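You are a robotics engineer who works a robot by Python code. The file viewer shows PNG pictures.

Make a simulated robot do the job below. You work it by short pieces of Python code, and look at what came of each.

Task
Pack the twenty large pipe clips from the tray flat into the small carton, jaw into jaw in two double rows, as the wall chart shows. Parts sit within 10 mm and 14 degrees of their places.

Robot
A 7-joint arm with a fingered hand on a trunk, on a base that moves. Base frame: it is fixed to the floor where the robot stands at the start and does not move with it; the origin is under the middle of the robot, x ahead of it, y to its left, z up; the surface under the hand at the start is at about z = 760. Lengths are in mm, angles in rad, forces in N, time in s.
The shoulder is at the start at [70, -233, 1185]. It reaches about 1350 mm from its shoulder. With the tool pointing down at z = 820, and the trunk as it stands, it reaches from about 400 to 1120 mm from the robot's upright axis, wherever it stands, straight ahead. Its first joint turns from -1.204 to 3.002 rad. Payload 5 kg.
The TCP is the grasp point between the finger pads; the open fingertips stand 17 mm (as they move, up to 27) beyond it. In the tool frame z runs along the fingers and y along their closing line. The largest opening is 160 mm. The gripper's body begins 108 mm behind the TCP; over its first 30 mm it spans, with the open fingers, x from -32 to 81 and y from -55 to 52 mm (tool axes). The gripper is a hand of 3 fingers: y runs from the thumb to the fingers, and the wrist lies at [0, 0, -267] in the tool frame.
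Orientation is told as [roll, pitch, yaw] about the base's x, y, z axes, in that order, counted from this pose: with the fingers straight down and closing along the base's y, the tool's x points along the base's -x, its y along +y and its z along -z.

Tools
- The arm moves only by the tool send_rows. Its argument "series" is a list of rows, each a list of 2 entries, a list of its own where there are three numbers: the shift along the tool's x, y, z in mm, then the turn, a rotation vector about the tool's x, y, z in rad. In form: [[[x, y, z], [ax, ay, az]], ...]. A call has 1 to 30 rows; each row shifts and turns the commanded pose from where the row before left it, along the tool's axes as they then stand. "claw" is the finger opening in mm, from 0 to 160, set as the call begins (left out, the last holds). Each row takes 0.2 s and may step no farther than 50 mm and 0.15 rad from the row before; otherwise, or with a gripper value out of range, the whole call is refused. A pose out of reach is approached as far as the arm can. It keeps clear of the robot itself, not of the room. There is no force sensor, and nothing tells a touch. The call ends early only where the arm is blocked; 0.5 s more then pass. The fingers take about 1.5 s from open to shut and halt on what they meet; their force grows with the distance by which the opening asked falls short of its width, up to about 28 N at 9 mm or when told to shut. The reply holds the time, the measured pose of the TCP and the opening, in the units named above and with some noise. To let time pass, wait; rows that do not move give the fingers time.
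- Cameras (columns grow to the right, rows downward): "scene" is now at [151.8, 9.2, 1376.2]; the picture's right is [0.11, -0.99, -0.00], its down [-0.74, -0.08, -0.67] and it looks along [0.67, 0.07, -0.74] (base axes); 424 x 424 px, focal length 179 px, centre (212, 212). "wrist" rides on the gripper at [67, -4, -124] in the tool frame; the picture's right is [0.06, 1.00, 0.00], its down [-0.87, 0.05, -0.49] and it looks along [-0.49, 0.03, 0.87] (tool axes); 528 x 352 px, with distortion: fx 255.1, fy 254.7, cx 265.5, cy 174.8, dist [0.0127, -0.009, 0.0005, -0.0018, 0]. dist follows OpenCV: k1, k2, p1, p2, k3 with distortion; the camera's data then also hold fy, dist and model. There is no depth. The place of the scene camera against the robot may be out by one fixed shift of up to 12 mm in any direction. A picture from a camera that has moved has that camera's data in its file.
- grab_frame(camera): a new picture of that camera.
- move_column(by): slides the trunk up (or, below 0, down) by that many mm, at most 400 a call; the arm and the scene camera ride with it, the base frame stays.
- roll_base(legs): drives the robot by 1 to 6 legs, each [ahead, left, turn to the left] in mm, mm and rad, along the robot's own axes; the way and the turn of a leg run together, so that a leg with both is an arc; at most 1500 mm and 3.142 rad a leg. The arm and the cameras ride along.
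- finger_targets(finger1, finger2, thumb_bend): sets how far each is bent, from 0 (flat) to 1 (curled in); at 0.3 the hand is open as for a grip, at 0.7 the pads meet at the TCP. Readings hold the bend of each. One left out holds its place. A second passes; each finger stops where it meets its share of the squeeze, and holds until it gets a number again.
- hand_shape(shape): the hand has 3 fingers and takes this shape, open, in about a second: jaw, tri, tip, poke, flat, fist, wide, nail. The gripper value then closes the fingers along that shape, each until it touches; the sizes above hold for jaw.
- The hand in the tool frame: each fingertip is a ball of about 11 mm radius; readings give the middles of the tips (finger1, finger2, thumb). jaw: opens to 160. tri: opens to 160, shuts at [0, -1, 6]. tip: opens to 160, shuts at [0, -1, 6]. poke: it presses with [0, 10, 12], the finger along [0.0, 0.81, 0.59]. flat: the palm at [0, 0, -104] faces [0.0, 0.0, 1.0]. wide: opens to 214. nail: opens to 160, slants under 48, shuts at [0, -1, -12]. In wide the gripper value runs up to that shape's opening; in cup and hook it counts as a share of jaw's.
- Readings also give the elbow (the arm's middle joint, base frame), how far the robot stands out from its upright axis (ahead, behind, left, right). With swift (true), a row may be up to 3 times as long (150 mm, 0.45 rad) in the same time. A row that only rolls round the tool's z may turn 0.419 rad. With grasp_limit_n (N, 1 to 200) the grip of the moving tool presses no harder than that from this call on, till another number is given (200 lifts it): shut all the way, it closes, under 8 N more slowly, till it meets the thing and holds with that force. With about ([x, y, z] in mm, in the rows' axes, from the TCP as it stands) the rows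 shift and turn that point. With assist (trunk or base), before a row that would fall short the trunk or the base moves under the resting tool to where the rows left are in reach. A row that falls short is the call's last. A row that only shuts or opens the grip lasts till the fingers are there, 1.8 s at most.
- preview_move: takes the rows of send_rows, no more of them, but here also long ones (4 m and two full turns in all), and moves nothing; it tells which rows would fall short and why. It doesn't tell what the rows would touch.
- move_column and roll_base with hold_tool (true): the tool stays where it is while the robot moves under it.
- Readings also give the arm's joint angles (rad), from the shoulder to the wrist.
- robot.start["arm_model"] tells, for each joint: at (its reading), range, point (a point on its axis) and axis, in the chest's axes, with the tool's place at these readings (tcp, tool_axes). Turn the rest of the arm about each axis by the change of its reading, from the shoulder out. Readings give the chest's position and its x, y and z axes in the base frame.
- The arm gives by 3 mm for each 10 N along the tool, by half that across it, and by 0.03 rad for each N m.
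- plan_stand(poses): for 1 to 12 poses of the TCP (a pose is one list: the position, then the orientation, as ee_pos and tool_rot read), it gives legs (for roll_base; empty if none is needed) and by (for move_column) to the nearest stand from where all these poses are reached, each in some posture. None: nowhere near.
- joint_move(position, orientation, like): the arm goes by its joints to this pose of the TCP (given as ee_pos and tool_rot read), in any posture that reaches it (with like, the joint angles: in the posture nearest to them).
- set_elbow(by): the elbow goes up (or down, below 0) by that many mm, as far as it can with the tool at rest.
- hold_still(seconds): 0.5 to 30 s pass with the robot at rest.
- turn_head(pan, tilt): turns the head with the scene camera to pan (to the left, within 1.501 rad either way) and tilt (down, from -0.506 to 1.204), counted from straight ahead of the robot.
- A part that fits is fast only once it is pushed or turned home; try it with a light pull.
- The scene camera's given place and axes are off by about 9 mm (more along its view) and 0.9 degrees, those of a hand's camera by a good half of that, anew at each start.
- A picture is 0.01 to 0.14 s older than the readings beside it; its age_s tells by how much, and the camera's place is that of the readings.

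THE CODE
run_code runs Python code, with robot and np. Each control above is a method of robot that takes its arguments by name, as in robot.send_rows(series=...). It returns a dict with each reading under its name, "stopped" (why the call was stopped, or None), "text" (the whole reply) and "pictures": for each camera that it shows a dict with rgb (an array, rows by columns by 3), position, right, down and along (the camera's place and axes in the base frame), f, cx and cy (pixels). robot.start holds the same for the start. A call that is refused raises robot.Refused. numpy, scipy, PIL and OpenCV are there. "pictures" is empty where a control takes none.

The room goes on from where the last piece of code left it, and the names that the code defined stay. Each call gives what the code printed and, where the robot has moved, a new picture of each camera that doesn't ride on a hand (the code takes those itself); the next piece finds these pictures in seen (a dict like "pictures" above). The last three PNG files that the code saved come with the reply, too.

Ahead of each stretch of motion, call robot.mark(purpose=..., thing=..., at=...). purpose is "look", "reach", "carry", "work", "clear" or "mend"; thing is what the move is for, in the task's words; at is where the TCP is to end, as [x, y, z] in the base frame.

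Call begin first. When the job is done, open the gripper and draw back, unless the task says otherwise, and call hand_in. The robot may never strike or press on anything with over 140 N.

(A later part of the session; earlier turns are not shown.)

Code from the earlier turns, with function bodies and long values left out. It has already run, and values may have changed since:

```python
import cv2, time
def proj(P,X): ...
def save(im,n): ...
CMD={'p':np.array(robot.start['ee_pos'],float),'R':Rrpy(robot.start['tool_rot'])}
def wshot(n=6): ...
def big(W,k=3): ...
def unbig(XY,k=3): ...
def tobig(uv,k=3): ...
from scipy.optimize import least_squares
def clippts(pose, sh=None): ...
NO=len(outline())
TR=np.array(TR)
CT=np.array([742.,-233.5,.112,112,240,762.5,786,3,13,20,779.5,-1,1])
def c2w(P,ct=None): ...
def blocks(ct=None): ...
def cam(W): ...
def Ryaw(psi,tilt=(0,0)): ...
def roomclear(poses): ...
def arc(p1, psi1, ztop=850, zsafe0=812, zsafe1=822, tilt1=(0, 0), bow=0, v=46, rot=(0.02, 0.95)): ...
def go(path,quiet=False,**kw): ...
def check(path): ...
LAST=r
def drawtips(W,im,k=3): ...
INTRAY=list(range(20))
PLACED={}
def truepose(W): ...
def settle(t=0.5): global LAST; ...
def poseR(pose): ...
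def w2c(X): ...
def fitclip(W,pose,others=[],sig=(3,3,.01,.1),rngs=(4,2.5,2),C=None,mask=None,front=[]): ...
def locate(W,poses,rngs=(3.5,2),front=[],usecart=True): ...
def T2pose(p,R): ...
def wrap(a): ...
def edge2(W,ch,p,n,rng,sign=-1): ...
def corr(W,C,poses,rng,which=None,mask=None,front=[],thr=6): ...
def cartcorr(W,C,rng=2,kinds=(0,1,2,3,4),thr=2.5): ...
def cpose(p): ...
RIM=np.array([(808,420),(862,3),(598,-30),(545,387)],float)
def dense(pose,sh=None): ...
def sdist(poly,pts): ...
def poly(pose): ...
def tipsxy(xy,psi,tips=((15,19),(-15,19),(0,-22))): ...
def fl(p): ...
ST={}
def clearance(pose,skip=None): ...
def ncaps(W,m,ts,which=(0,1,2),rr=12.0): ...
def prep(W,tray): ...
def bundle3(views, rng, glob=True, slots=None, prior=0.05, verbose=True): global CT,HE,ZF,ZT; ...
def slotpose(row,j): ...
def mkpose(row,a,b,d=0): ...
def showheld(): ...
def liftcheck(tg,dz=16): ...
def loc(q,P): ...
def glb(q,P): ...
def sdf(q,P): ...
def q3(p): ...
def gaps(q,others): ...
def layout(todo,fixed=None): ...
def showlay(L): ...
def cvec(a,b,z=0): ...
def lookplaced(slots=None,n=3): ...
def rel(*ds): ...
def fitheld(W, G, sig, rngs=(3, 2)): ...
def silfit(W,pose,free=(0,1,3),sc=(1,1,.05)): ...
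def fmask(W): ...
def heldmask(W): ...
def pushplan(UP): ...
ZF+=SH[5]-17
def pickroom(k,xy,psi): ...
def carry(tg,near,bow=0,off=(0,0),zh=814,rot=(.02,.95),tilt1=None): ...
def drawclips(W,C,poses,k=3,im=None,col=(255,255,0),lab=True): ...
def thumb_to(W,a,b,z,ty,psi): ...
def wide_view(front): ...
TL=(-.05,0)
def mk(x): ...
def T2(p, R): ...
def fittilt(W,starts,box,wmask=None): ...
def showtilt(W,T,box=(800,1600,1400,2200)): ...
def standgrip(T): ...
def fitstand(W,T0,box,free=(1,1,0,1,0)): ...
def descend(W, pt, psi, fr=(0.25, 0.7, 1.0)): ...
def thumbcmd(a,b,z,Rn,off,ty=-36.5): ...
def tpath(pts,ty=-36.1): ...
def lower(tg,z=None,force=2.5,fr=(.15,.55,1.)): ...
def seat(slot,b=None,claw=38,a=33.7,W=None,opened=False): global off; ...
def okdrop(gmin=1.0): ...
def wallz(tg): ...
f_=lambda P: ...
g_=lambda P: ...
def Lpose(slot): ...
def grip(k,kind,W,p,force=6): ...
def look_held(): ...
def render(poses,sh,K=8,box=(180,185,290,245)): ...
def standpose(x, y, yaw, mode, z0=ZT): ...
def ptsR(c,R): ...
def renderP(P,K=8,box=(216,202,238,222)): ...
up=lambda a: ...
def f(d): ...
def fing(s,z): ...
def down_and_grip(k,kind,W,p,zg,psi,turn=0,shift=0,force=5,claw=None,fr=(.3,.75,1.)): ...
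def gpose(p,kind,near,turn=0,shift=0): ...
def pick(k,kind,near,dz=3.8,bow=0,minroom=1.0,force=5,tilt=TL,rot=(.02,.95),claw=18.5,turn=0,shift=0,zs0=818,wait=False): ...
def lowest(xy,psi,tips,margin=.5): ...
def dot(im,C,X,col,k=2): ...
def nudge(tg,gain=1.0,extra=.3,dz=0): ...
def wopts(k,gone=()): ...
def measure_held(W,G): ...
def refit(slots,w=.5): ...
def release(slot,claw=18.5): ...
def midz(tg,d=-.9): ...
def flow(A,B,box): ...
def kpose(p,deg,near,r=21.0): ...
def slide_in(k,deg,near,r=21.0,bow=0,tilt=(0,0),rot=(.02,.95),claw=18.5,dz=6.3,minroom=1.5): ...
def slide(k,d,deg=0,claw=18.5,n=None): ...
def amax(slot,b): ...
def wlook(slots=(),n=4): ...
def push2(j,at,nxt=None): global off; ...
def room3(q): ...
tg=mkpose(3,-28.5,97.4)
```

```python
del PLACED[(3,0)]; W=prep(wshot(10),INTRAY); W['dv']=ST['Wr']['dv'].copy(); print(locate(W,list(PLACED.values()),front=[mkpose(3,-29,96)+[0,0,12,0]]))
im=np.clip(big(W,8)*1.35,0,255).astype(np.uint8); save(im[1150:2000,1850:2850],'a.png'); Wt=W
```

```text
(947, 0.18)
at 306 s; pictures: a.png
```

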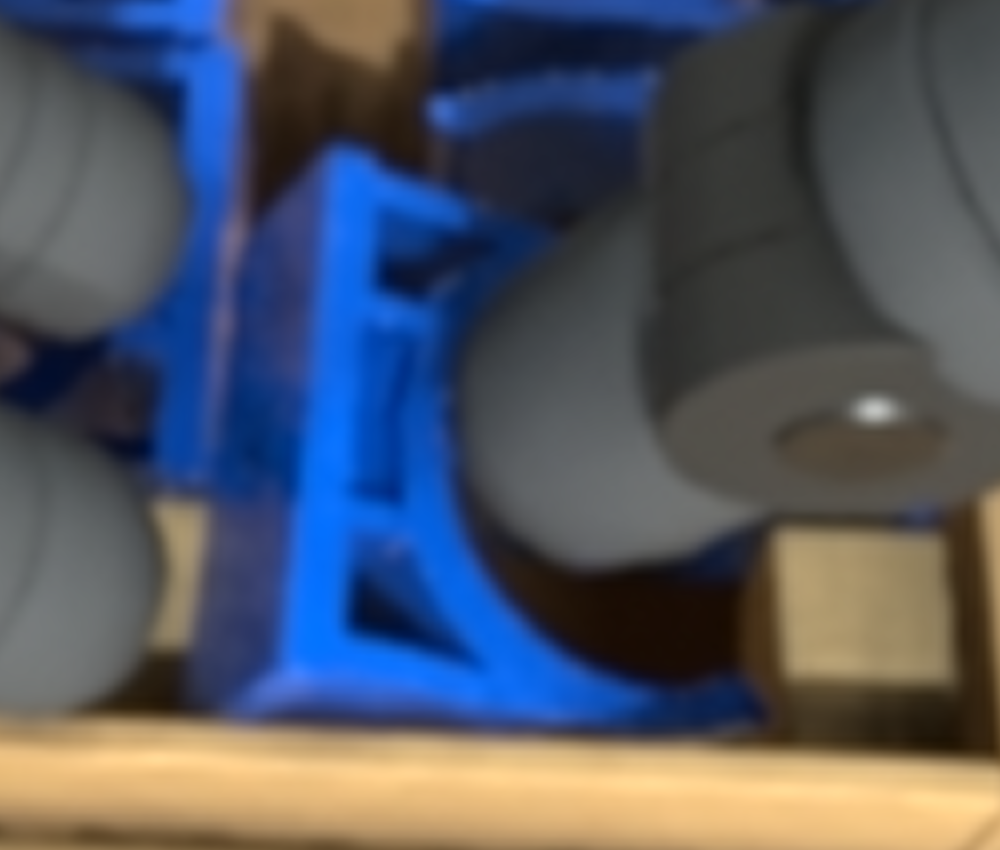

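```python
C=cam(Wt); ub=lambda x,y:unbig([((x+1850+.5)*3/8-.5,(y+1150+.5)*3/8-.5)])[0]
# clip frame for row 3: x toward -a, y toward -b
pts=[((-26.55,20.7,17),ub(337,150)),((-26.55,-20.7,17),ub(282,682)),((-26.55,-20.7,0),ub(188,712)),((-26.55,20.7,0),ub(243,232)),((12.8,-14.6,17),ub(765,705))]
def pose6(x): return np.r_[c2w([x[0],x[1],x[2]]),CT[2]+np.pi+x[3],x[4],x[5]]
f=lambda x:np.r_[np.concatenate([proj(C,poseR(pose6(x))@np.array(P)+pose6(x)[:3])-u for P,u in pts]),(x[3])*8,x[4]*8,(x[2]-768)*.15]
r=least_squares(f,[-25,97.5,768,0,0,.35]); x=r.x; T=pose6(x); print(x.round(3),r.fun.round(1))
T2_,n,med,sd=fitclip(Wt,T,list(PLACED.values()),sig=(1.5,1.5,1.5,.04,.04,.06),rngs=(3,2.5,2)); print(n,med)
for TT in (T,T2_):
    X=w2c(clippts(TT)); print(TT[3:].round(3),'back bottom',X[[7,NO-7]].round(1).tolist(),'back top',X[[NO+7,2*NO-7]].round(1).tolist(),'tips bottom',X[[21,NO-21]].round(1).tolist(),'tips top',X[[NO+21,2*NO-21]].round(1).tolist())
im=np.clip(big(Wt,8)*1.35,0,255).astype(np.uint8); im=drawclips(Wt,C,[T2_]+list(PLACED.values()),k=8,lab=False,im=im)
for q in tobig(proj(C,clippts(T2_)[:NO]),8): cv2.circle(im,(int(q[0]),int(q[1])),3,(255,60,60),-1)
for b in blocks()[:2]:
    cv2.polylines(im,[tobig(proj(C,c2w(np.array([[b[0],b[2],779.2],[b[1],b[2],779.2],[b[1],b[3],779.2],[b[0],b[3],779.2]]))),8).astype(np.int32)],True,(0,255,0),1)
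save(im[1150:2000,1850:2850],'a.png'); p,R=truepose(Wt); print([w2c(p+R@t).round(1).tolist() for t in LAST['fingertips']])
```

```text
[-23.207  97.153 767.851  -0.029   0.064   0.48 ] [ 0.1  0.2 -0.1  0.4  0.  -1.  -0.5  0.2  0.4  0.2 -0.2  0.5 -0. ]
66 0.15
[3.241 0.064 0.48 ] back bottom [[-0.6, 76.2, 781.4], [1.2, 117.5, 778.8]] back top [[-8.4, 77.5, 796.4], [-6.6, 118.8, 793.9]] tips bottom [[-35.2, 82.7, 762.8], [-33.9, 111.8, 761.0]] tips top [[-43.0, 84.0, 777.9], [-41.7, 113.1, 776.1]]
[3.237 0.005 0.484] back bottom [[-0.3, 77.1, 781.0], [1.1, 118.5, 780.8]] back top [[-8.2, 77.5, 796.1], [-6.8, 118.8, 795.9]] tips bottom [[-34.9, 84.3, 762.7], [-33.9, 113.5, 762.6]] tips top [[-42.8, 84.7, 777.7], [-41.8, 113.8, 777.6]]
[[11.8, 112.8, 798.3], [14.1, 82.5, 797.3], [-29.0, 97.2, 796.9]]
at 306 s; pictures: a.png
```

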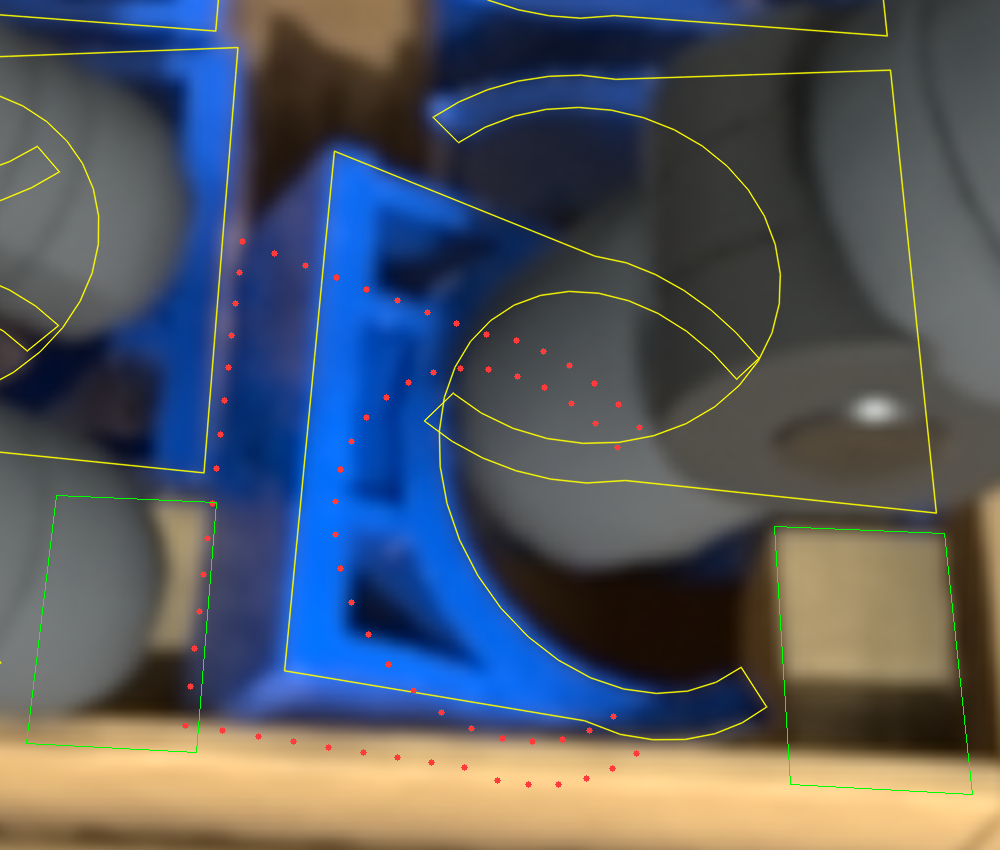

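```python
Tt=T2_; p,R=truepose(Wt); off=p-CMD['p']; fv=np.array([0,19.8,6.4]); print(w2c(p+R@fv))
def fpath(pts): return [(c2w([a,b,z])-CMD['R']@fv-off,CMD['R'],CMD['psi'],CMD['tilt'].copy()) for a,b,z in pts]
path=fpath([(9,97,805),(1.5,96.5,809),(0,96.5,806),(0,96.5,802.5),(.8,96.5,799.5)]); assert check(path)
robot.mark(purpose='mend',thing='tilted pipe clip in the small carton',at=fl(path[-1][0])); go(path,quiet=True)
def tlook(T0s,name='a.png'):
    W=prep(wshot(6),INTRAY); print(locate(W,list(PLACED.values()),front=[mkpose(3,-27,97)+[0,0,8,0]])); p,R=truepose(W); print('fingers',w2c(p+R@fv).round(1),'tool-cmd',(p-CMD['p']).round(1),LAST['fingertips'])
    im=np.clip(big(W,6)*1.35,0,255).astype(np.uint8); save(im[800:1600,1200:2200],name); return W
W=tlook([Tt])
```

```text
[ 13.20185557  97.44515417 797.37837594]
rows 5 every row is in reach clear front/side/cab [111. 249. 551.]
(915, 0.21)
fingers [  1.5  96.2 799.8] tool-cmd [1.7 3.  3.7] [[15.1, 20.6, 5.7], [-15.4, 19.7, 6.5], [-0.3, -22.4, 4.8]]
at 308 s; pictures: scene, a.png
```

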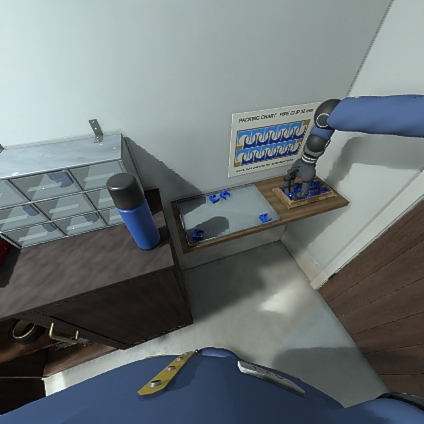

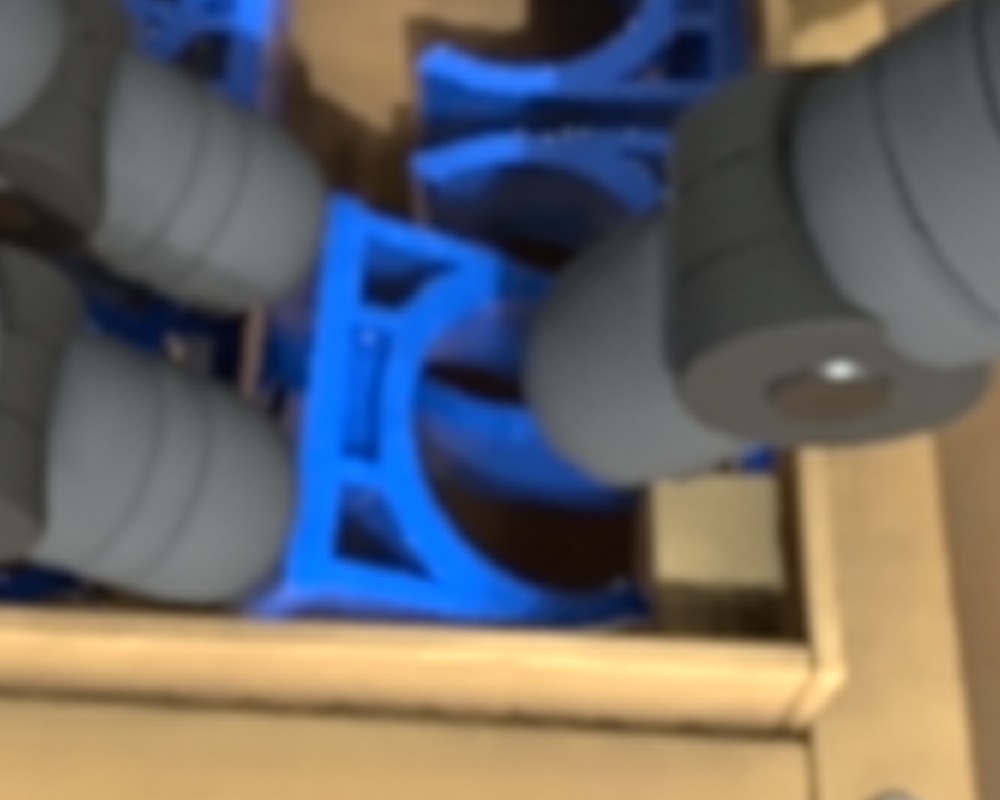

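```python
def tfit(W,T0,show=True):
    best=[]
    for dp in (0,-.1,.06,-.2):
        Tq=T0.copy(); Tq[5]+=dp; Tq[2]+=dp*11; Tq[:3]+=cvec(dp*6,0); best.append(fitclip(W,Tq,list(PLACED.values()),sig=(1.5,1.5,1.0,.04,.03,.06),rngs=(4,3,2.5,2),mask=heldmask(W)))
    TT,n,med,sd=max(best,key=lambda r:r[1]/(r[2]+.15)); X=w2c(clippts(TT))
    print(n,med,TT[3:].round(3),'back bottom',X[[7,NO-7]].round(1).tolist(),'back top',X[[NO+7,2*NO-7]].round(1).tolist(),'tips bottom',X[[21,NO-21]].round(1).tolist(),'tips top',X[[NO+21,2*NO-21]].round(1).tolist())
    C=cam(W); im=drawclips(W,C,[TT]+list(PLACED.values()),k=6,lab=False,im=np.clip(big(W,6)*1.35,0,255).astype(np.uint8))
    for q in tobig(proj(C,clippts(TT)[:NO]),6): cv2.circle(im,(int(q[0]),int(q[1])),2,(255,60,60),-1)
    save(drawtips(W,im,6)[800:1600,1200:2200],'a.png'); return TT
Tt2=tfit(W,Tt)
```

```text
83 0.12 [3.248 0.008 0.491] back bottom [[-0.9, 77.5, 780.8], [0.0, 118.9, 780.5]] back top [[-8.9, 77.8, 795.8], [-8.0, 119.2, 795.5]] tips bottom [[-35.5, 84.3, 762.2], [-34.8, 113.4, 762.0]] tips top [[-43.5, 84.6, 777.2], [-42.8, 113.7, 777.0]]
at 308 s; pictures: a.png
```

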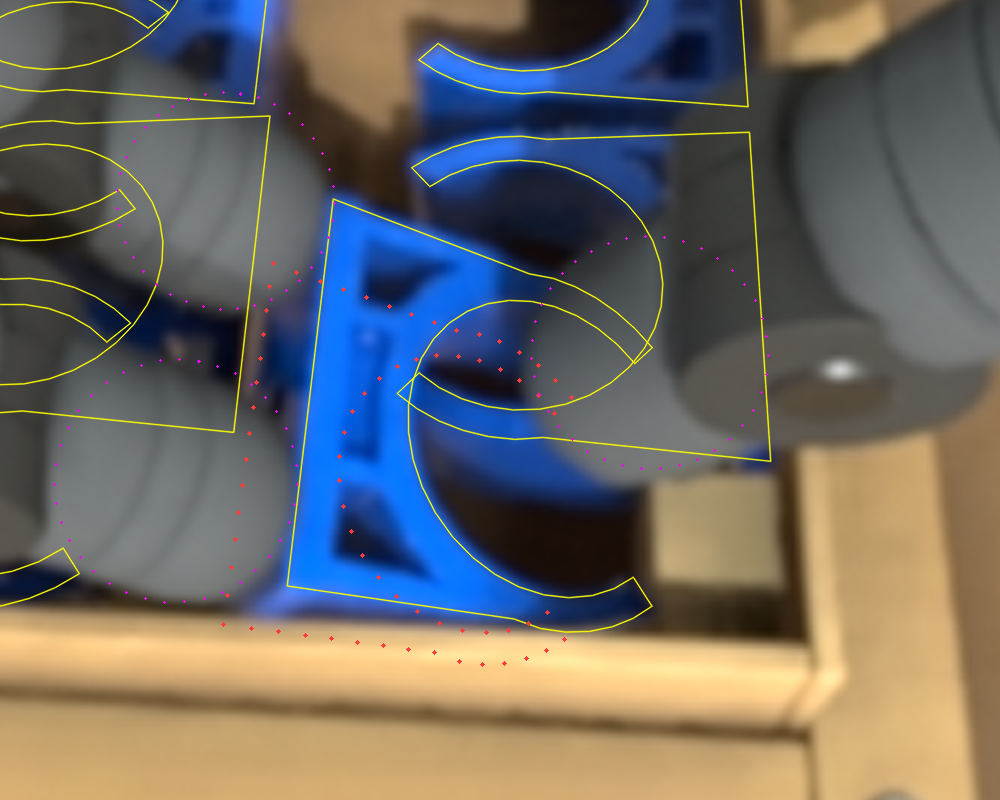

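```python
p,R=truepose(W); off=p-CMD['p']-cvec(.4,0,.2)
path=fpath([(2,96.3,806),(-2,96.3,812),(-8.6,96.3,812.5),(-8.6,96.3,809.2),(-7.5,96.3,806.8),(-6.3,96.3,804.8)]); assert check(path)
robot.mark(purpose='mend',thing='tilted pipe clip in the small carton',at=fl(path[-1][0])); go(path,quiet=True)
W=tlook([Tt],'b.png'); Tt3=tfit(W,Tt2)
```

```text
rows 6 every row is in reach clear front/side/cab [118. 249. 552.]
(864, 0.2)
fingers [ -6.4  96.2 807.8] tool-cmd [1.2 2.9 6.5] [[15.3, 16.9, 5.0], [-14.9, 16.7, 4.6], [-0.3, -22.4, 4.8]]
59 0.19 [3.272 0.009 0.516] back bottom [[-0.2, 77.8, 781.8], [-0.2, 119.2, 781.4]] back top [[-8.6, 78.0, 796.6], [-8.6, 119.4, 796.2]] tips bottom [[-34.4, 83.8, 762.3], [-34.4, 112.9, 762.1]] tips top [[-42.8, 83.9, 777.1], [-42.8, 113.1, 776.9]]
at 309 s; pictures: scene, b.png, a.png
```

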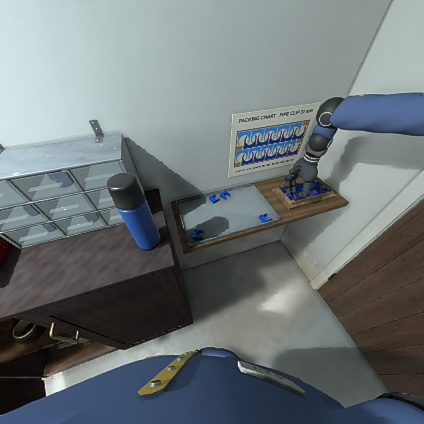

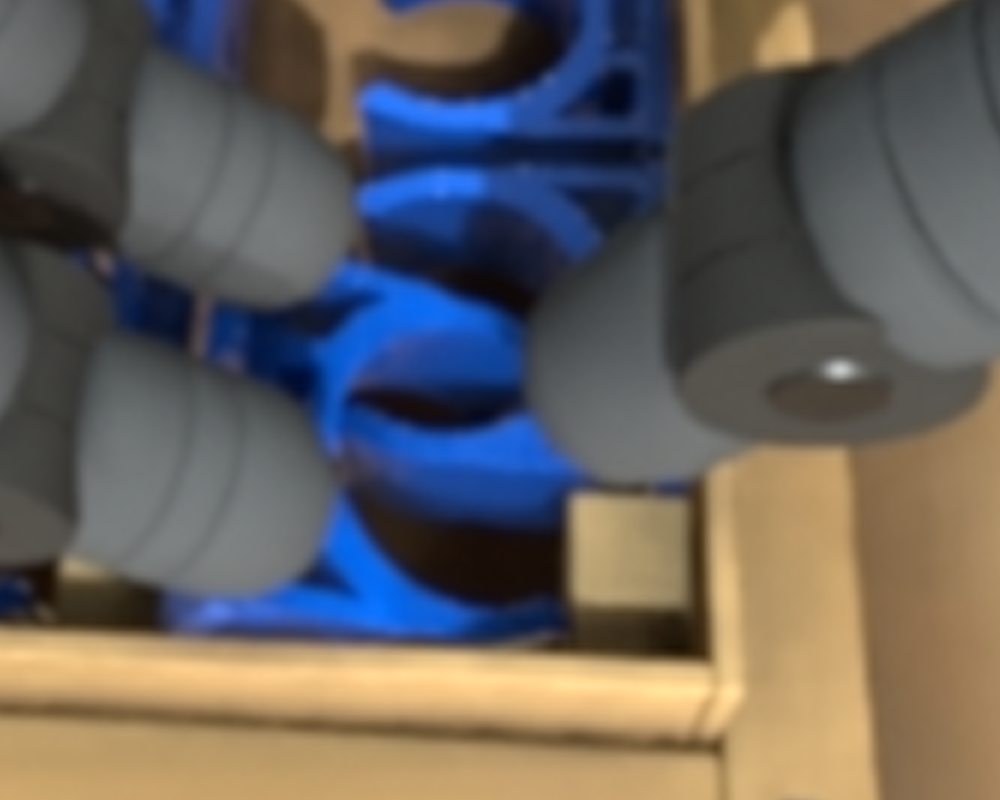

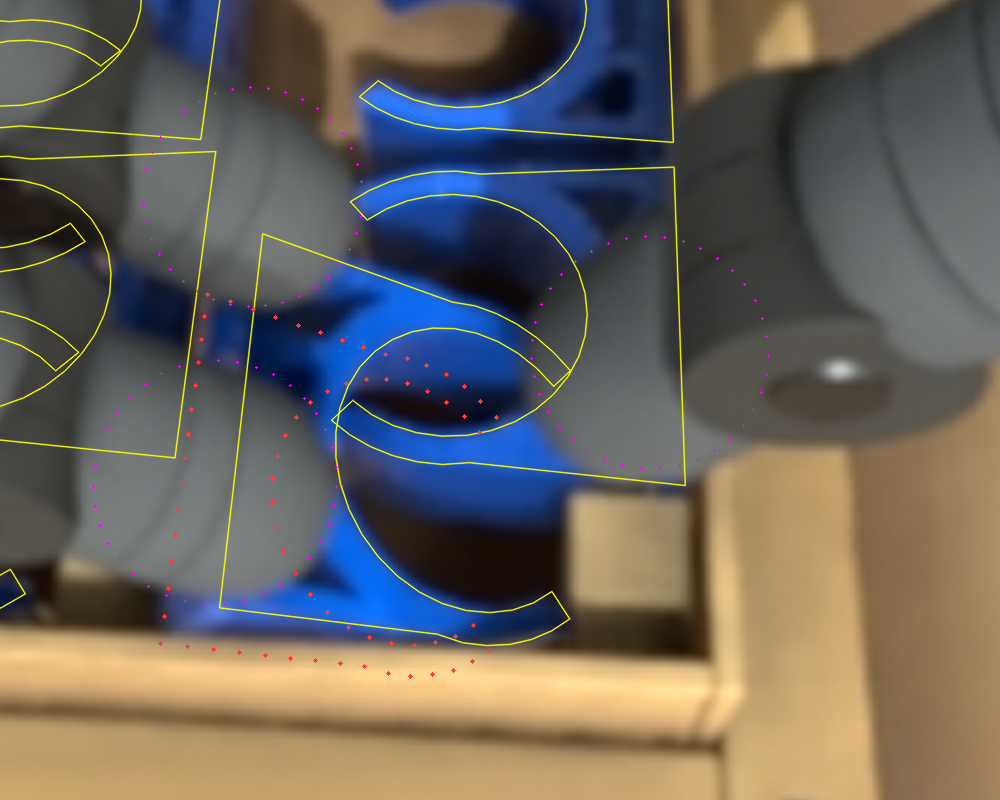

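```python
path=rel((2,0,1.2),(4.5,0,1.8),(6,0,2.0)); robot.mark(purpose='mend',thing='tilted pipe clip in the small carton',at=fl(path[-1][0])); go(path,quiet=True)
W=tlook([Tt],'b.png'); Tt4=tfit(W,Tt2)
```

```text
(401, 0.73)
fingers [ -0.9  96.7 812.5] tool-cmd [0.6 3.3 9.2] [[14.9, 18.9, 6.2], [-14.8, 19.1, 5.7], [-0.3, -22.4, 4.8]]
59 0.27 [3.343 0.024 0.093] back bottom [[0.8, 78.1, 769.4], [-2.2, 119.4, 768.4]] back top [[-0.8, 78.4, 786.3], [-3.8, 119.7, 785.3]] tips bottom [[-38.7, 81.3, 765.6], [-40.8, 110.4, 764.9]] tips top [[-40.3, 81.6, 782.5], [-42.4, 110.7, 781.8]]
at 312 s; pictures: scene, b.png, a.png
```

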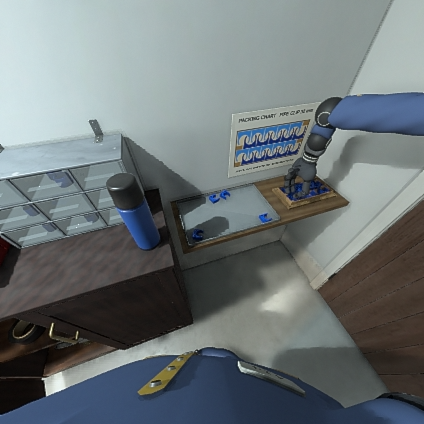

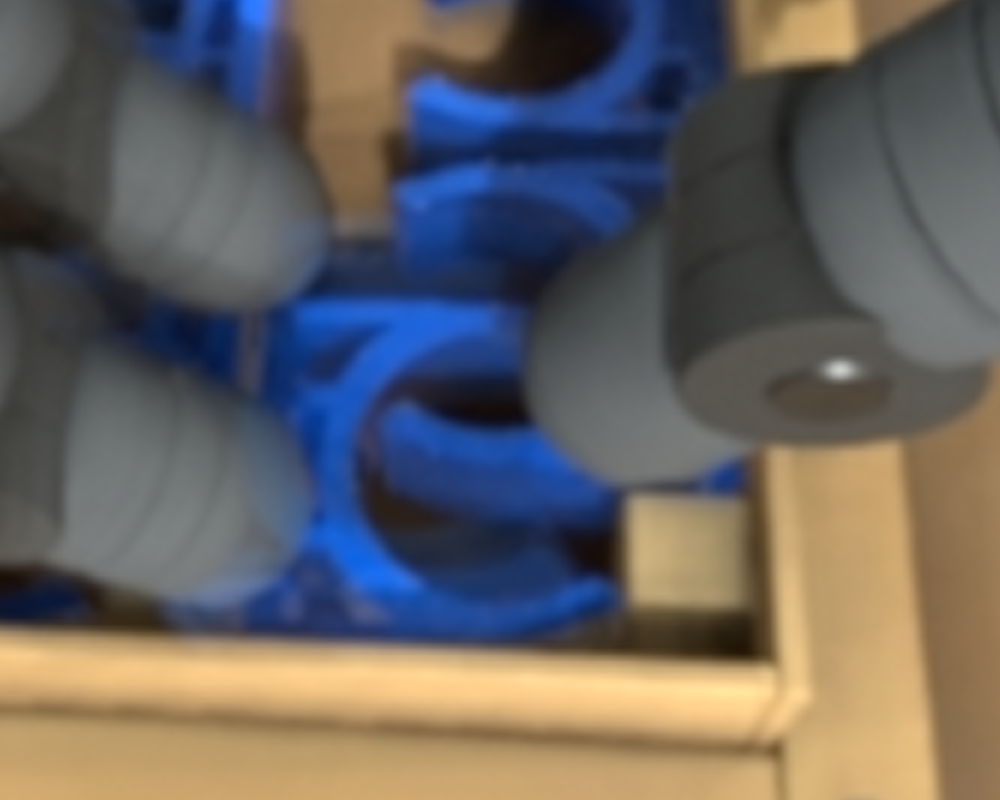

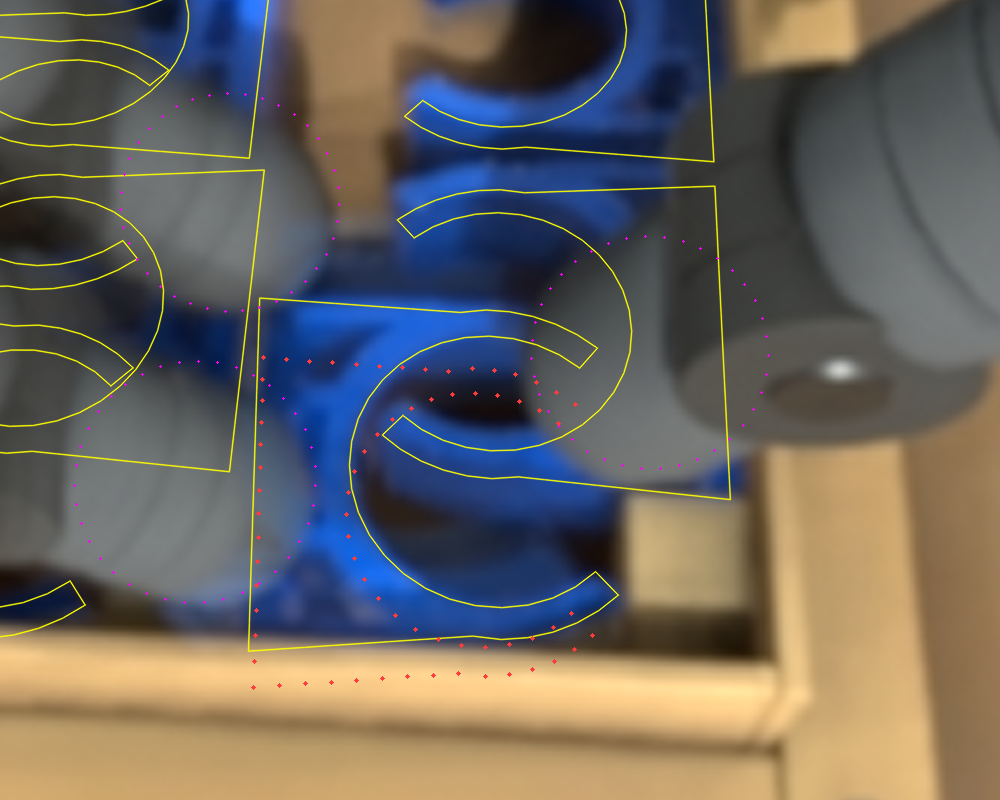

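```python
W=tlook([Tt],'b.png'); oth=list(PLACED.values())
c=[fitclip(W,mkpose(3,a,97.5,d),oth,rngs=(5,3.5,2.5,2),mask=heldmask(W)) for a in (-27,-29) for d in (0,3)]; p1,n,med,sd=max(c,key=lambda r:r[1]/(r[2]+.15)); p2,_,med2,_=fitclip(W,np.r_[p1,0,0],oth,sig=(2,2,2,.08,.08,.08),mask=heldmask(W))
print(cpose(p1).round(2),n,med,'free',(p2[2]-ZF).round(1),p2[4:].round(3),med2,clearance(p1))
q,n,med,sd=fitclip(W,PLACED[(4,4)],[p1]+[v for t,v in PLACED.items() if t!=(4,4)],mask=heldmask(W)); print((cpose(q)-cpose(PLACED[(4,4)])).round(2),n,med)
save(drawclips(W,cam(W),[p1]+oth,k=6,lab=False,im=np.clip(big(W,6)*1.35,0,255).astype(np.uint8))[800:1600,1200:2200],'a.png')
```

```text
(370, 0.86)
fingers [ -1.8  97.1 812.7] tool-cmd [-0.3  3.6  9.3] [[14.9, 18.9, 6.2], [-14.8, 19.1, 5.7], [-0.3, -22.4, 4.8]]
[-28.76  95.56   2.16] 58 0.34 free 0.8 [0.129 0.022] 0.26 {'wall': 2.8, 'block': 0.8, (4, 4): 2.6, (2, 4): 3.1}
[ 1.14 -2.47 -5.75] 48 0.63
at 312 s; pictures: b.png, a.png
```

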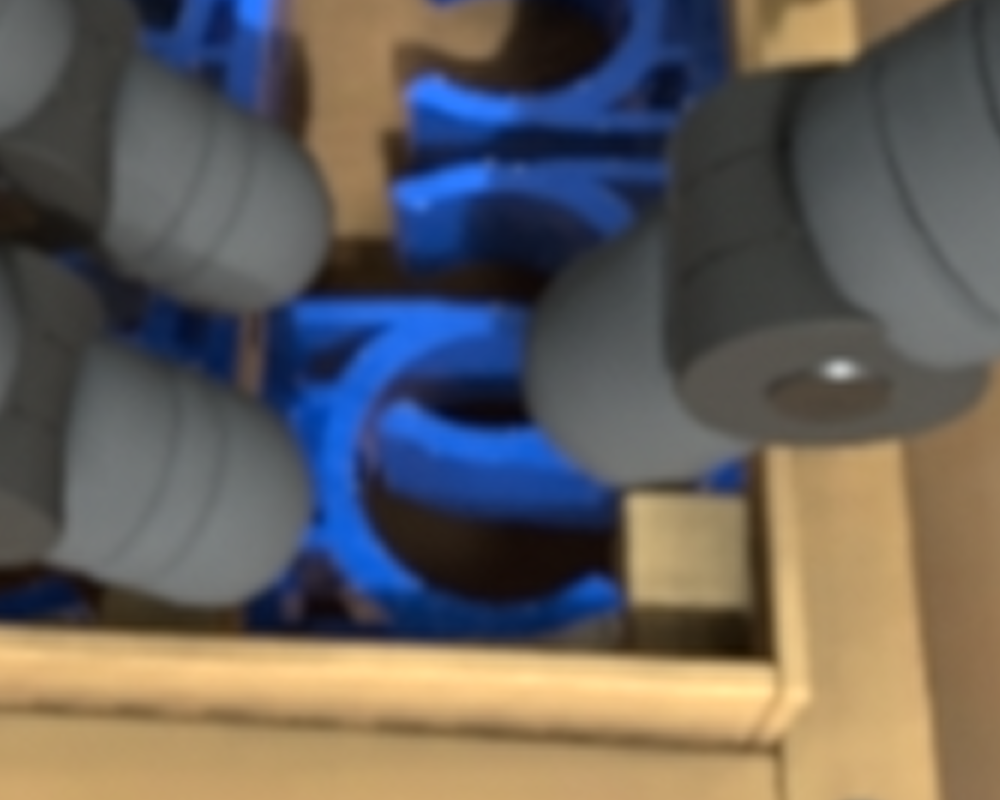

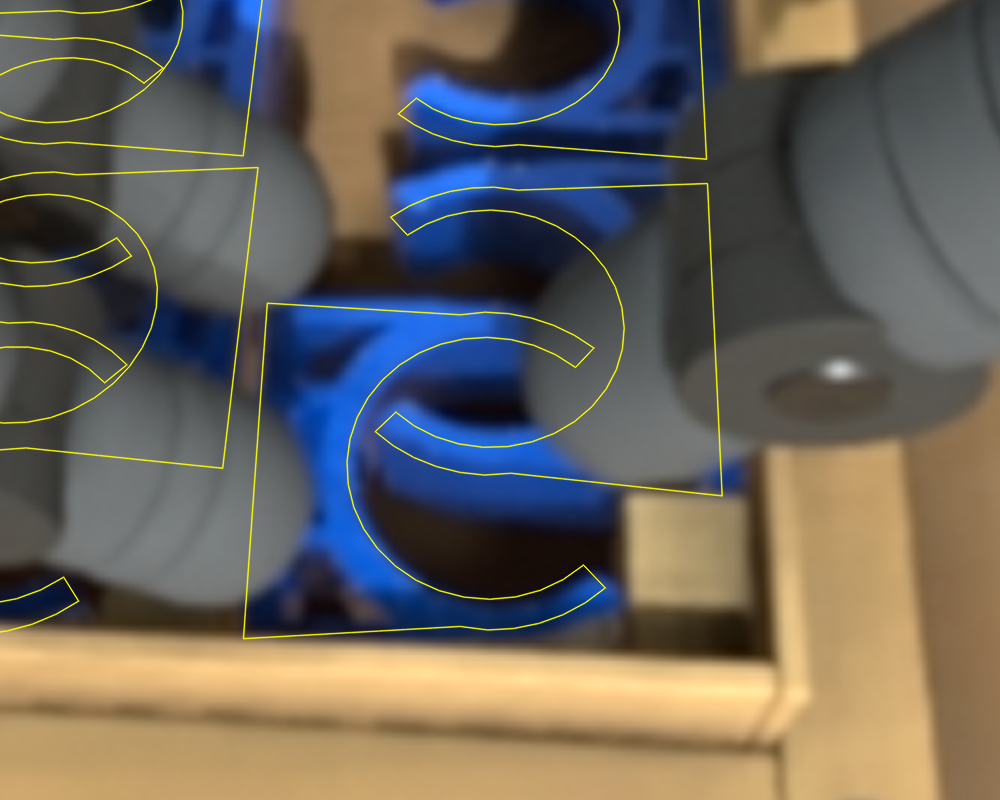

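```python
settle(.5); W=tlook([Tt],'b.png'); oth=list(PLACED.values())
c=[fitclip(W,mkpose(3,a,97.5,d),oth,rngs=(5,3.5,2.5,2),mask=heldmask(W)) for a in (-27,-29) for d in (0,3)]; p1,n,med,sd=max(c,key=lambda r:r[1]/(r[2]+.15)); p2,_,med2,_=fitclip(W,np.r_[p1,0,0],oth,sig=(2,2,2,.08,.08,.08),mask=heldmask(W))
print(cpose(p1).round(2),n,med,'free',(p2[2]-ZF).round(1),p2[4:].round(3),med2,clearance(p1))
q,n,med,sd=fitclip(W,PLACED[(4,4)],[p1]+[v for t,v in PLACED.items() if t!=(4,4)],mask=heldmask(W)); print((cpose(q)-cpose(PLACED[(4,4)])).round(2),n,med)
save(drawclips(W,cam(W),[p1]+oth,k=6,lab=False,im=np.clip(big(W,6)*1.35,0,255).astype(np.uint8))[800:1600,1200:2200],'b.png')
```

```text
(911, 0.24)
fingers [ -0.3  95.9 806.6] tool-cmd [1.4 2.6 3.3] [[15.3, 20.3, 6.9], [-15.6, 19.9, 5.7], [-0.3, -22.4, 4.8]]
[-28.58  97.23   2.81] 58 0.13 free -0.5 [0.016 0.021] 0.14 {'wall': 0.9, 'block': 0.8, (4, 4): 2.2, (2, 4): 2.7}
[ 0.25 -0.23  0.01] 46 0.22
at 312 s; pictures: scene, b.png
```

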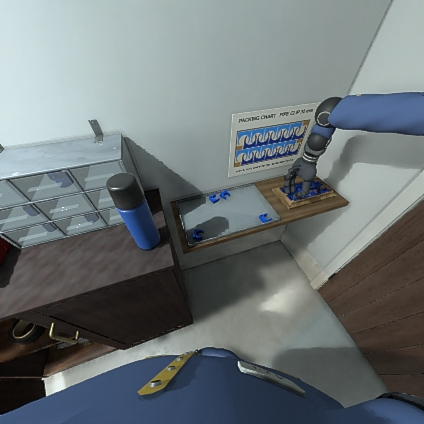

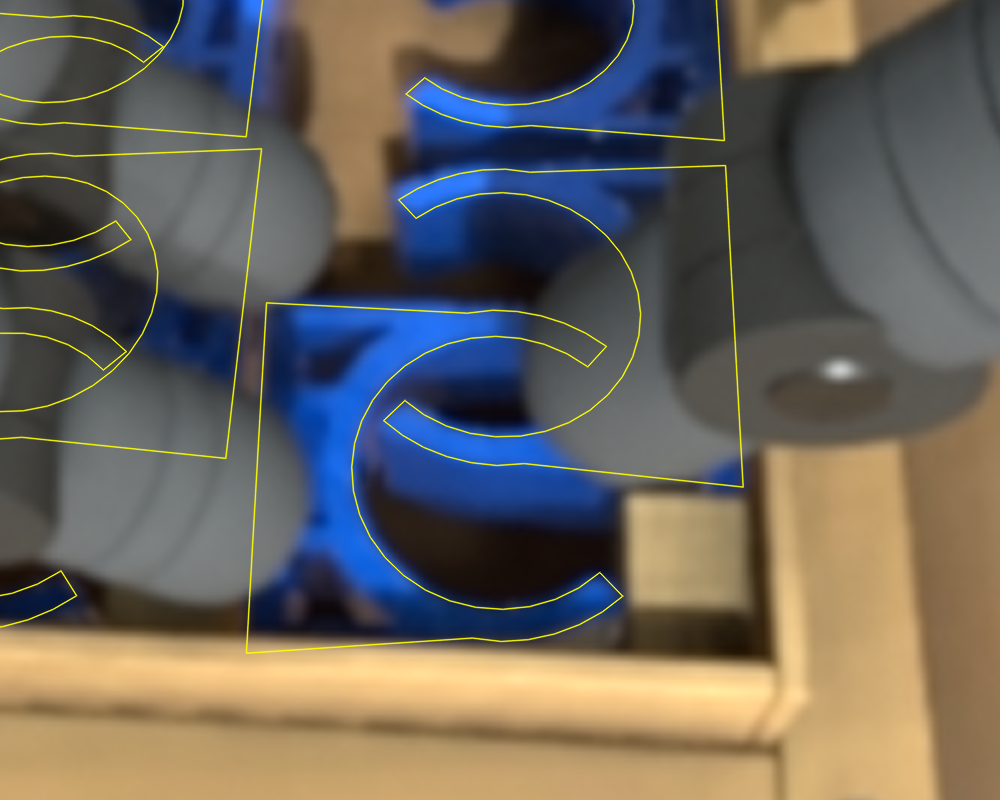

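```python
PLACED[(3,0)]=p1; TP=(.05,0)
def fwd(slot,tipc=-.5):
    # place with the jaw tips just at the near row's bore, centred sideways
    todo=[(3,j) for j in range(slot[1],5)]; q=layout(todo)[slot][0]; d=np.degrees(wrap(2*q[2])/2); best=None
    for a in np.arange(-26,-32,-.1):
        c=clearance(mkpose(3,a,q[1],d)); t=min(v for s,v in c.items() if s[0]==4)
        if t<=max(tipc,.05): best=a+min(tipc,0)*1.1; break
    tg=mkpose(3,best,q[1],d); print('centre',q[:2].round(1),round(d,1),clearance(mkpose(3,q[0],q[1],d)),'\n release at',cpose(tg).round(1),clearance(tg)); return tg
def tool_for(G,target,zt,near,tilt=None):
    tilt=CMD['tilt'] if tilt is None else tilt
    h=T2pose(np.zeros(3),Ryaw(0,tilt)@G[1]); psi=near+wrap(target[3]-h[3]-near); R=Ryaw(psi,tilt)
    return np.r_[target[:2]-(R@G[0])[:2],zt],psi
def carry3(tg,off=(-1.2,-2.6),zh=807,bow=0,rot=(.02,.95)):
    pt,psi=tool_for(ST['G'],tg,zh,np.radians(-83),TP)
    path=arc(pt+cvec(*off),psi,ztop=836,zsafe0=810,zsafe1=820,bow=bow,rot=rot,tilt1=TP); assert check(path)
    robot.mark(purpose='carry',thing='pipe clip to the small carton',at=fl(np.r_[pt[:2],802.4])); go(path,quiet=True)
    W=look_held(); print('err',(cpose(ST['h'])-cpose(tg)).round(2),clearance(ST['h']),LAST['fingertips']); return W
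tg=fwd((3,1)); pick(16,0,23,dz=4.0,bow=15); W=carry3(tg,bow=25); refit([(3,0)],.7); showheld()
```

```text
centre [-26.9  55. ] 0.1 {(4, 3): 2.4, (4, 4): 2.1, (2, 3): 4.3, (2, 4): 2.1, (3, 0): 2.1} 
 release at [-30.1  55.    0.1] {(4, 3): -0.2, (4, 4): -0.4, (2, 4): 5.2, (3, 0): 2.2}
clip 16 psi 23 room (18.6, 17, 4.0)
rows 15 every row is in reach clear front/side/cab [ 21. 255. 142.]
 hover (171, 0.36) [1.1 0.3 2.1] clip moved [-0.18 -0.04  0.   -0.  ] 65 0.25 elbow 310 [[15.3, 20.3, 6.9], [-15.6, 19.9, 5.7], [-0.3, -22.4, 4.8]]
 down (142, 0.33) [-0.05 -0.29  1.25] [0.02 0.17 0.   0.  ] [[15.3, 20.3, 6.9], [-15.6, 19.9, 5.7], [-0.3, -22.4, 4.8]]
 down (160, 0.33) [ 0.76 -0.53  0.27] [ 0.03  0.07 -0.    0.  ] [[15.3, 20.3, 6.9], [-15.6, 19.9, 5.7], [0.3, -20.7, 4.6]]
 gap 7.3 [[15.0, 13.0, 5.7], [-15.5, 14.2, 5.8], [-0.2, -15.6, 5.3]] before [  0.53 -22.72  20.24]
 shut [ -0.28 -23.08  20.23] -0.5 68 0.38 pads [9.0, 9.9, 9.2]
rows 15 every row is in reach clear front/side/cab [ 22. 209. 140.]
held [ -0.2  -22.92  19.62] yaw -1.13 tilt [-0.001 -0.096] n 78 0.18 | free [ -0.  -22.9  19.3] [-0.006 -0.097] 0.16
 view (1065, 0.24) [ 1.7  1.  -0.2  1.4 -0.5 -4.6] held at [-29.06  54.     0.56] z 792.4 tool-cmd [1.8 1.7 3.8] gap 6.8 elbow 120
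err [ 0.99 -1.02  0.49] {(4, 3): 1.1, (4, 4): -0.4, (2, 4): 4.3, (3, 0): 2.9} [[15.0, 13.0, 5.7], [-14.6, 13.1, 7.0], [-0.2, -15.6, 5.3]]
  refit (3, 0) [ 0.12  0.01 -0.35] 92 0.14
at 322 s; pictures: scene, a.png
```

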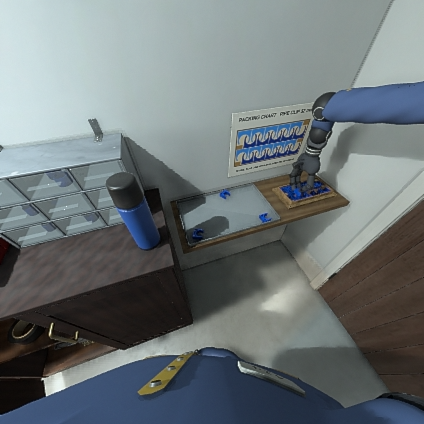

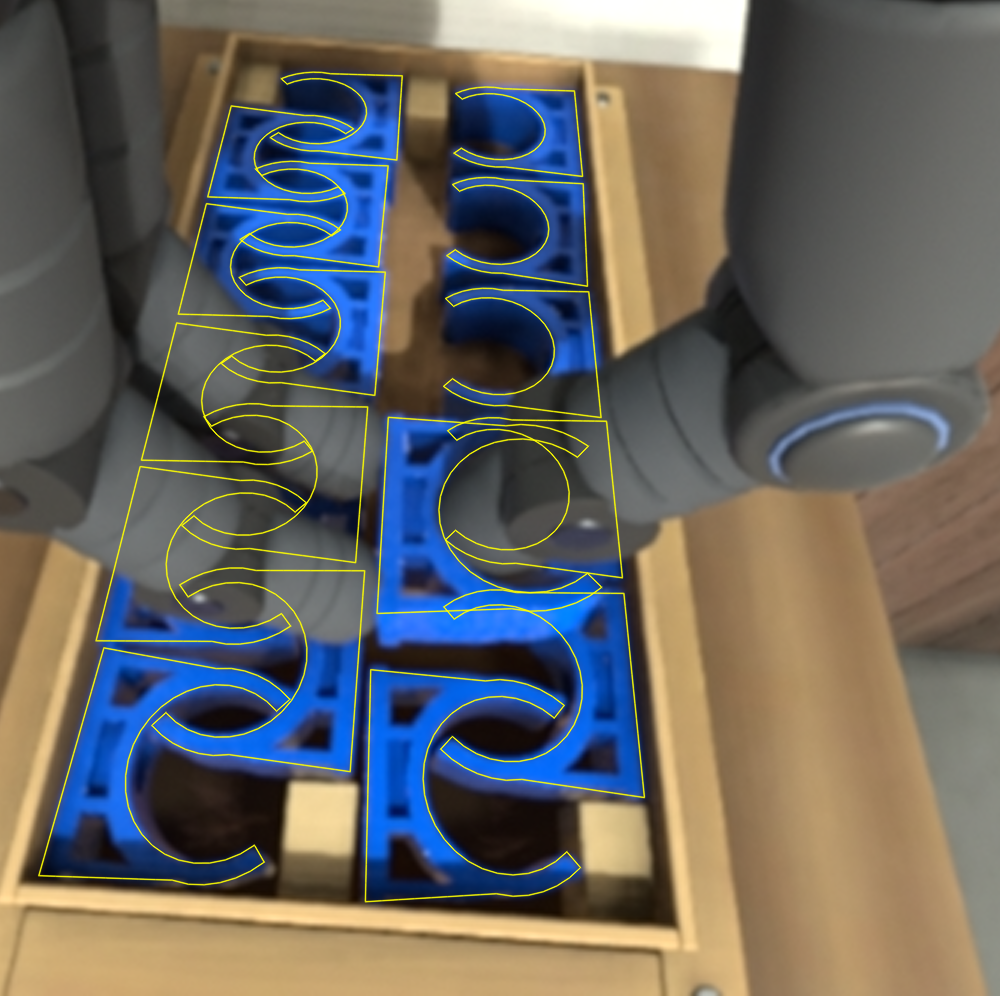

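```python
tg=mkpose(3,-29.8,54.9,0.1); lower(mkpose(3,-29.9,54.4,.1),z=802.2,fr=(.35,1.))
def edges():
    X=w2c(clippts(ST['h'])); print(' back bottom',X[[7,NO-7]].round(1).tolist(),'tips bottom',X[[21,NO-21]].round(1).tolist(),'after swing',clearance(ST['h']+np.r_[cvec(2.8,0),0,0,0]))
edges(); showheld()
```

```text
held [ -0.17 -23.08  19.31] yaw -0.9 tilt [-0.001 -0.11 ] n 80 0.17 | free [  0.1 -23.3  18.7] [-0.006 -0.123] 0.16
 view (1076, 0.23) [ 1.4  0.6  0.4 -0.  -1.  -2.9] held at [-29.47  55.56  -0.14] z 784.2 tool-cmd [2.3 2.9 3.8] gap 7.3 elbow 121
 target [-29.9  54.4   0.1] err [ 0.43  1.16 -0.24] tool z 802.2 of 802.2 {(4, 3): -0.0, (4, 4): 0.3, (2, 4): 4.5, (3, 0): 1.6} [[14.6, 14.0, 7.1], [-14.6, 13.1, 7.0], [-0.2, -15.6, 5.3]]
 back bottom [[-3.1, 34.8, 781.2], [-3.0, 76.2, 781.3]] tips bottom [[-42.2, 41.0, 785.6], [-42.1, 70.2, 785.6]] after swing {(4, 3): 2.1, (4, 4): 2.7, (2, 3): 4.0, (2, 4): 1.7, (3, 0): 1.6}
at 323 s; pictures: scene, a.png
```

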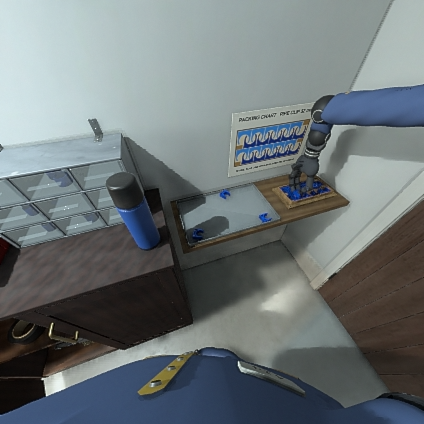

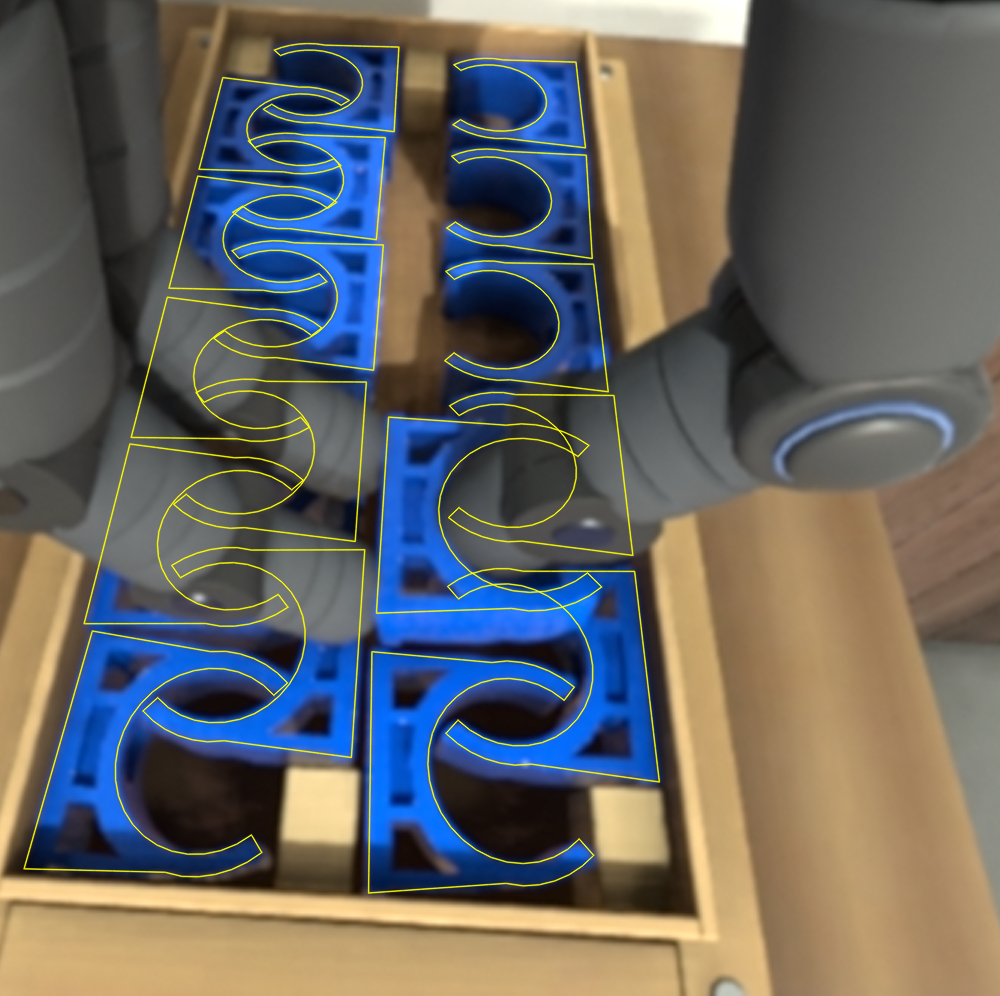

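```python
print(release((3,1)),LAST['fingertips'])
```

```text
landed (3, 1) [-26.75  54.62   0.56] 77 0.14 shift [ 2.72 -0.94  0.7 ] free dz,tilt -0.0 [-0.004  0.015] 0.11 {(4, 3): 2.8, (4, 4): 1.7, (2, 3): 4.0, (2, 4): 2.0, (3, 0): 2.2}
   nb (4, 4) [ 0.5 -0.1  0.1] 87 0.13
   nb (2, 4) [0.3 0.2 0.9] 48 0.13
   nb (3, 0) [ 0.   0.  -0.2] 92 0.15
True [[14.9, 18.5, 7.2], [-15.1, 19.5, 7.3], [-0.3, -21.6, 5.7]]
at 324 s; pictures: scene, a.png
```

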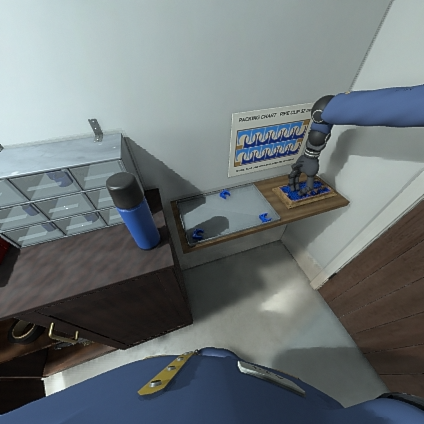

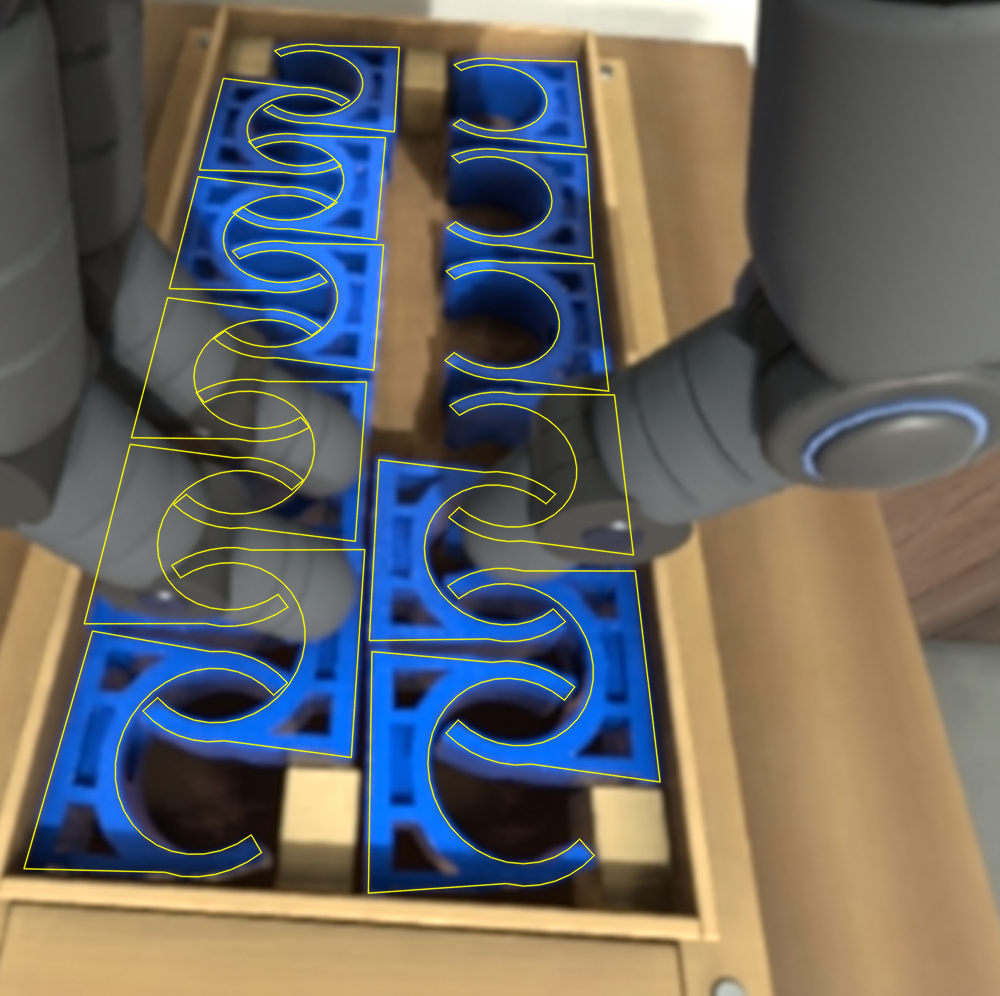

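```python
xy,psi=kpose(TR[17],55,0,24); T=tipsxy(xy,psi,((15,21.5),(-15,21.5),(0,-23.3))); print(np.degrees(psi),sdist(poly(TR[17]),T)-11,-sdist(RIM,T)-11)
slide_in(17,55,0,r=24,bow=25,claw=22); slide(17,(-46,-6),claw=23)
xy,psi=gpose(TR[17],0,np.radians(-55)); print(np.degrees(psi),pickroom(17,xy,psi) if len(INTRAY)>1 else '',roomclear([(np.r_[xy,784],Ryaw(psi,TL))]))
```

```text
-0.23639050259448038 [15.00386883  3.26717012  4.23796522] [40.05928331 10.32390194 31.12825748]
clip 17 psi 0 room (5.7, 'rim', 1.0)
rows 13 every row is in reach clear front/side/cab [ 17. 211. 196.]
 hover (69, 0.32) [ 0.2 -0.7  3. ] clip moved [-0.12  0.03  0.   -0.01] 68 0.31 [[14.9, 21.3, 5.8], [-14.9, 21.1, 6.8], [-0.3, -21.6, 5.7]]
 down (55, 0.34) [ 0.77  0.74 -1.12]
 gap 7.5 [[14.6, 10.1, 6.3], [-14.7, 18.3, 7.5], [-0.4, -18.0, 4.8]]
rows 6 every row is in reach clear front/side/cab [ 22. 534. 194.]
 slid (0, 0) [-0.99  2.58 -0.   -0.03] 73 0.22
-57.72976462080588 (29.3, 'rim', 4.1) [ 15. 541. 222.]
at 332 s; pictures: scene, a.png
```

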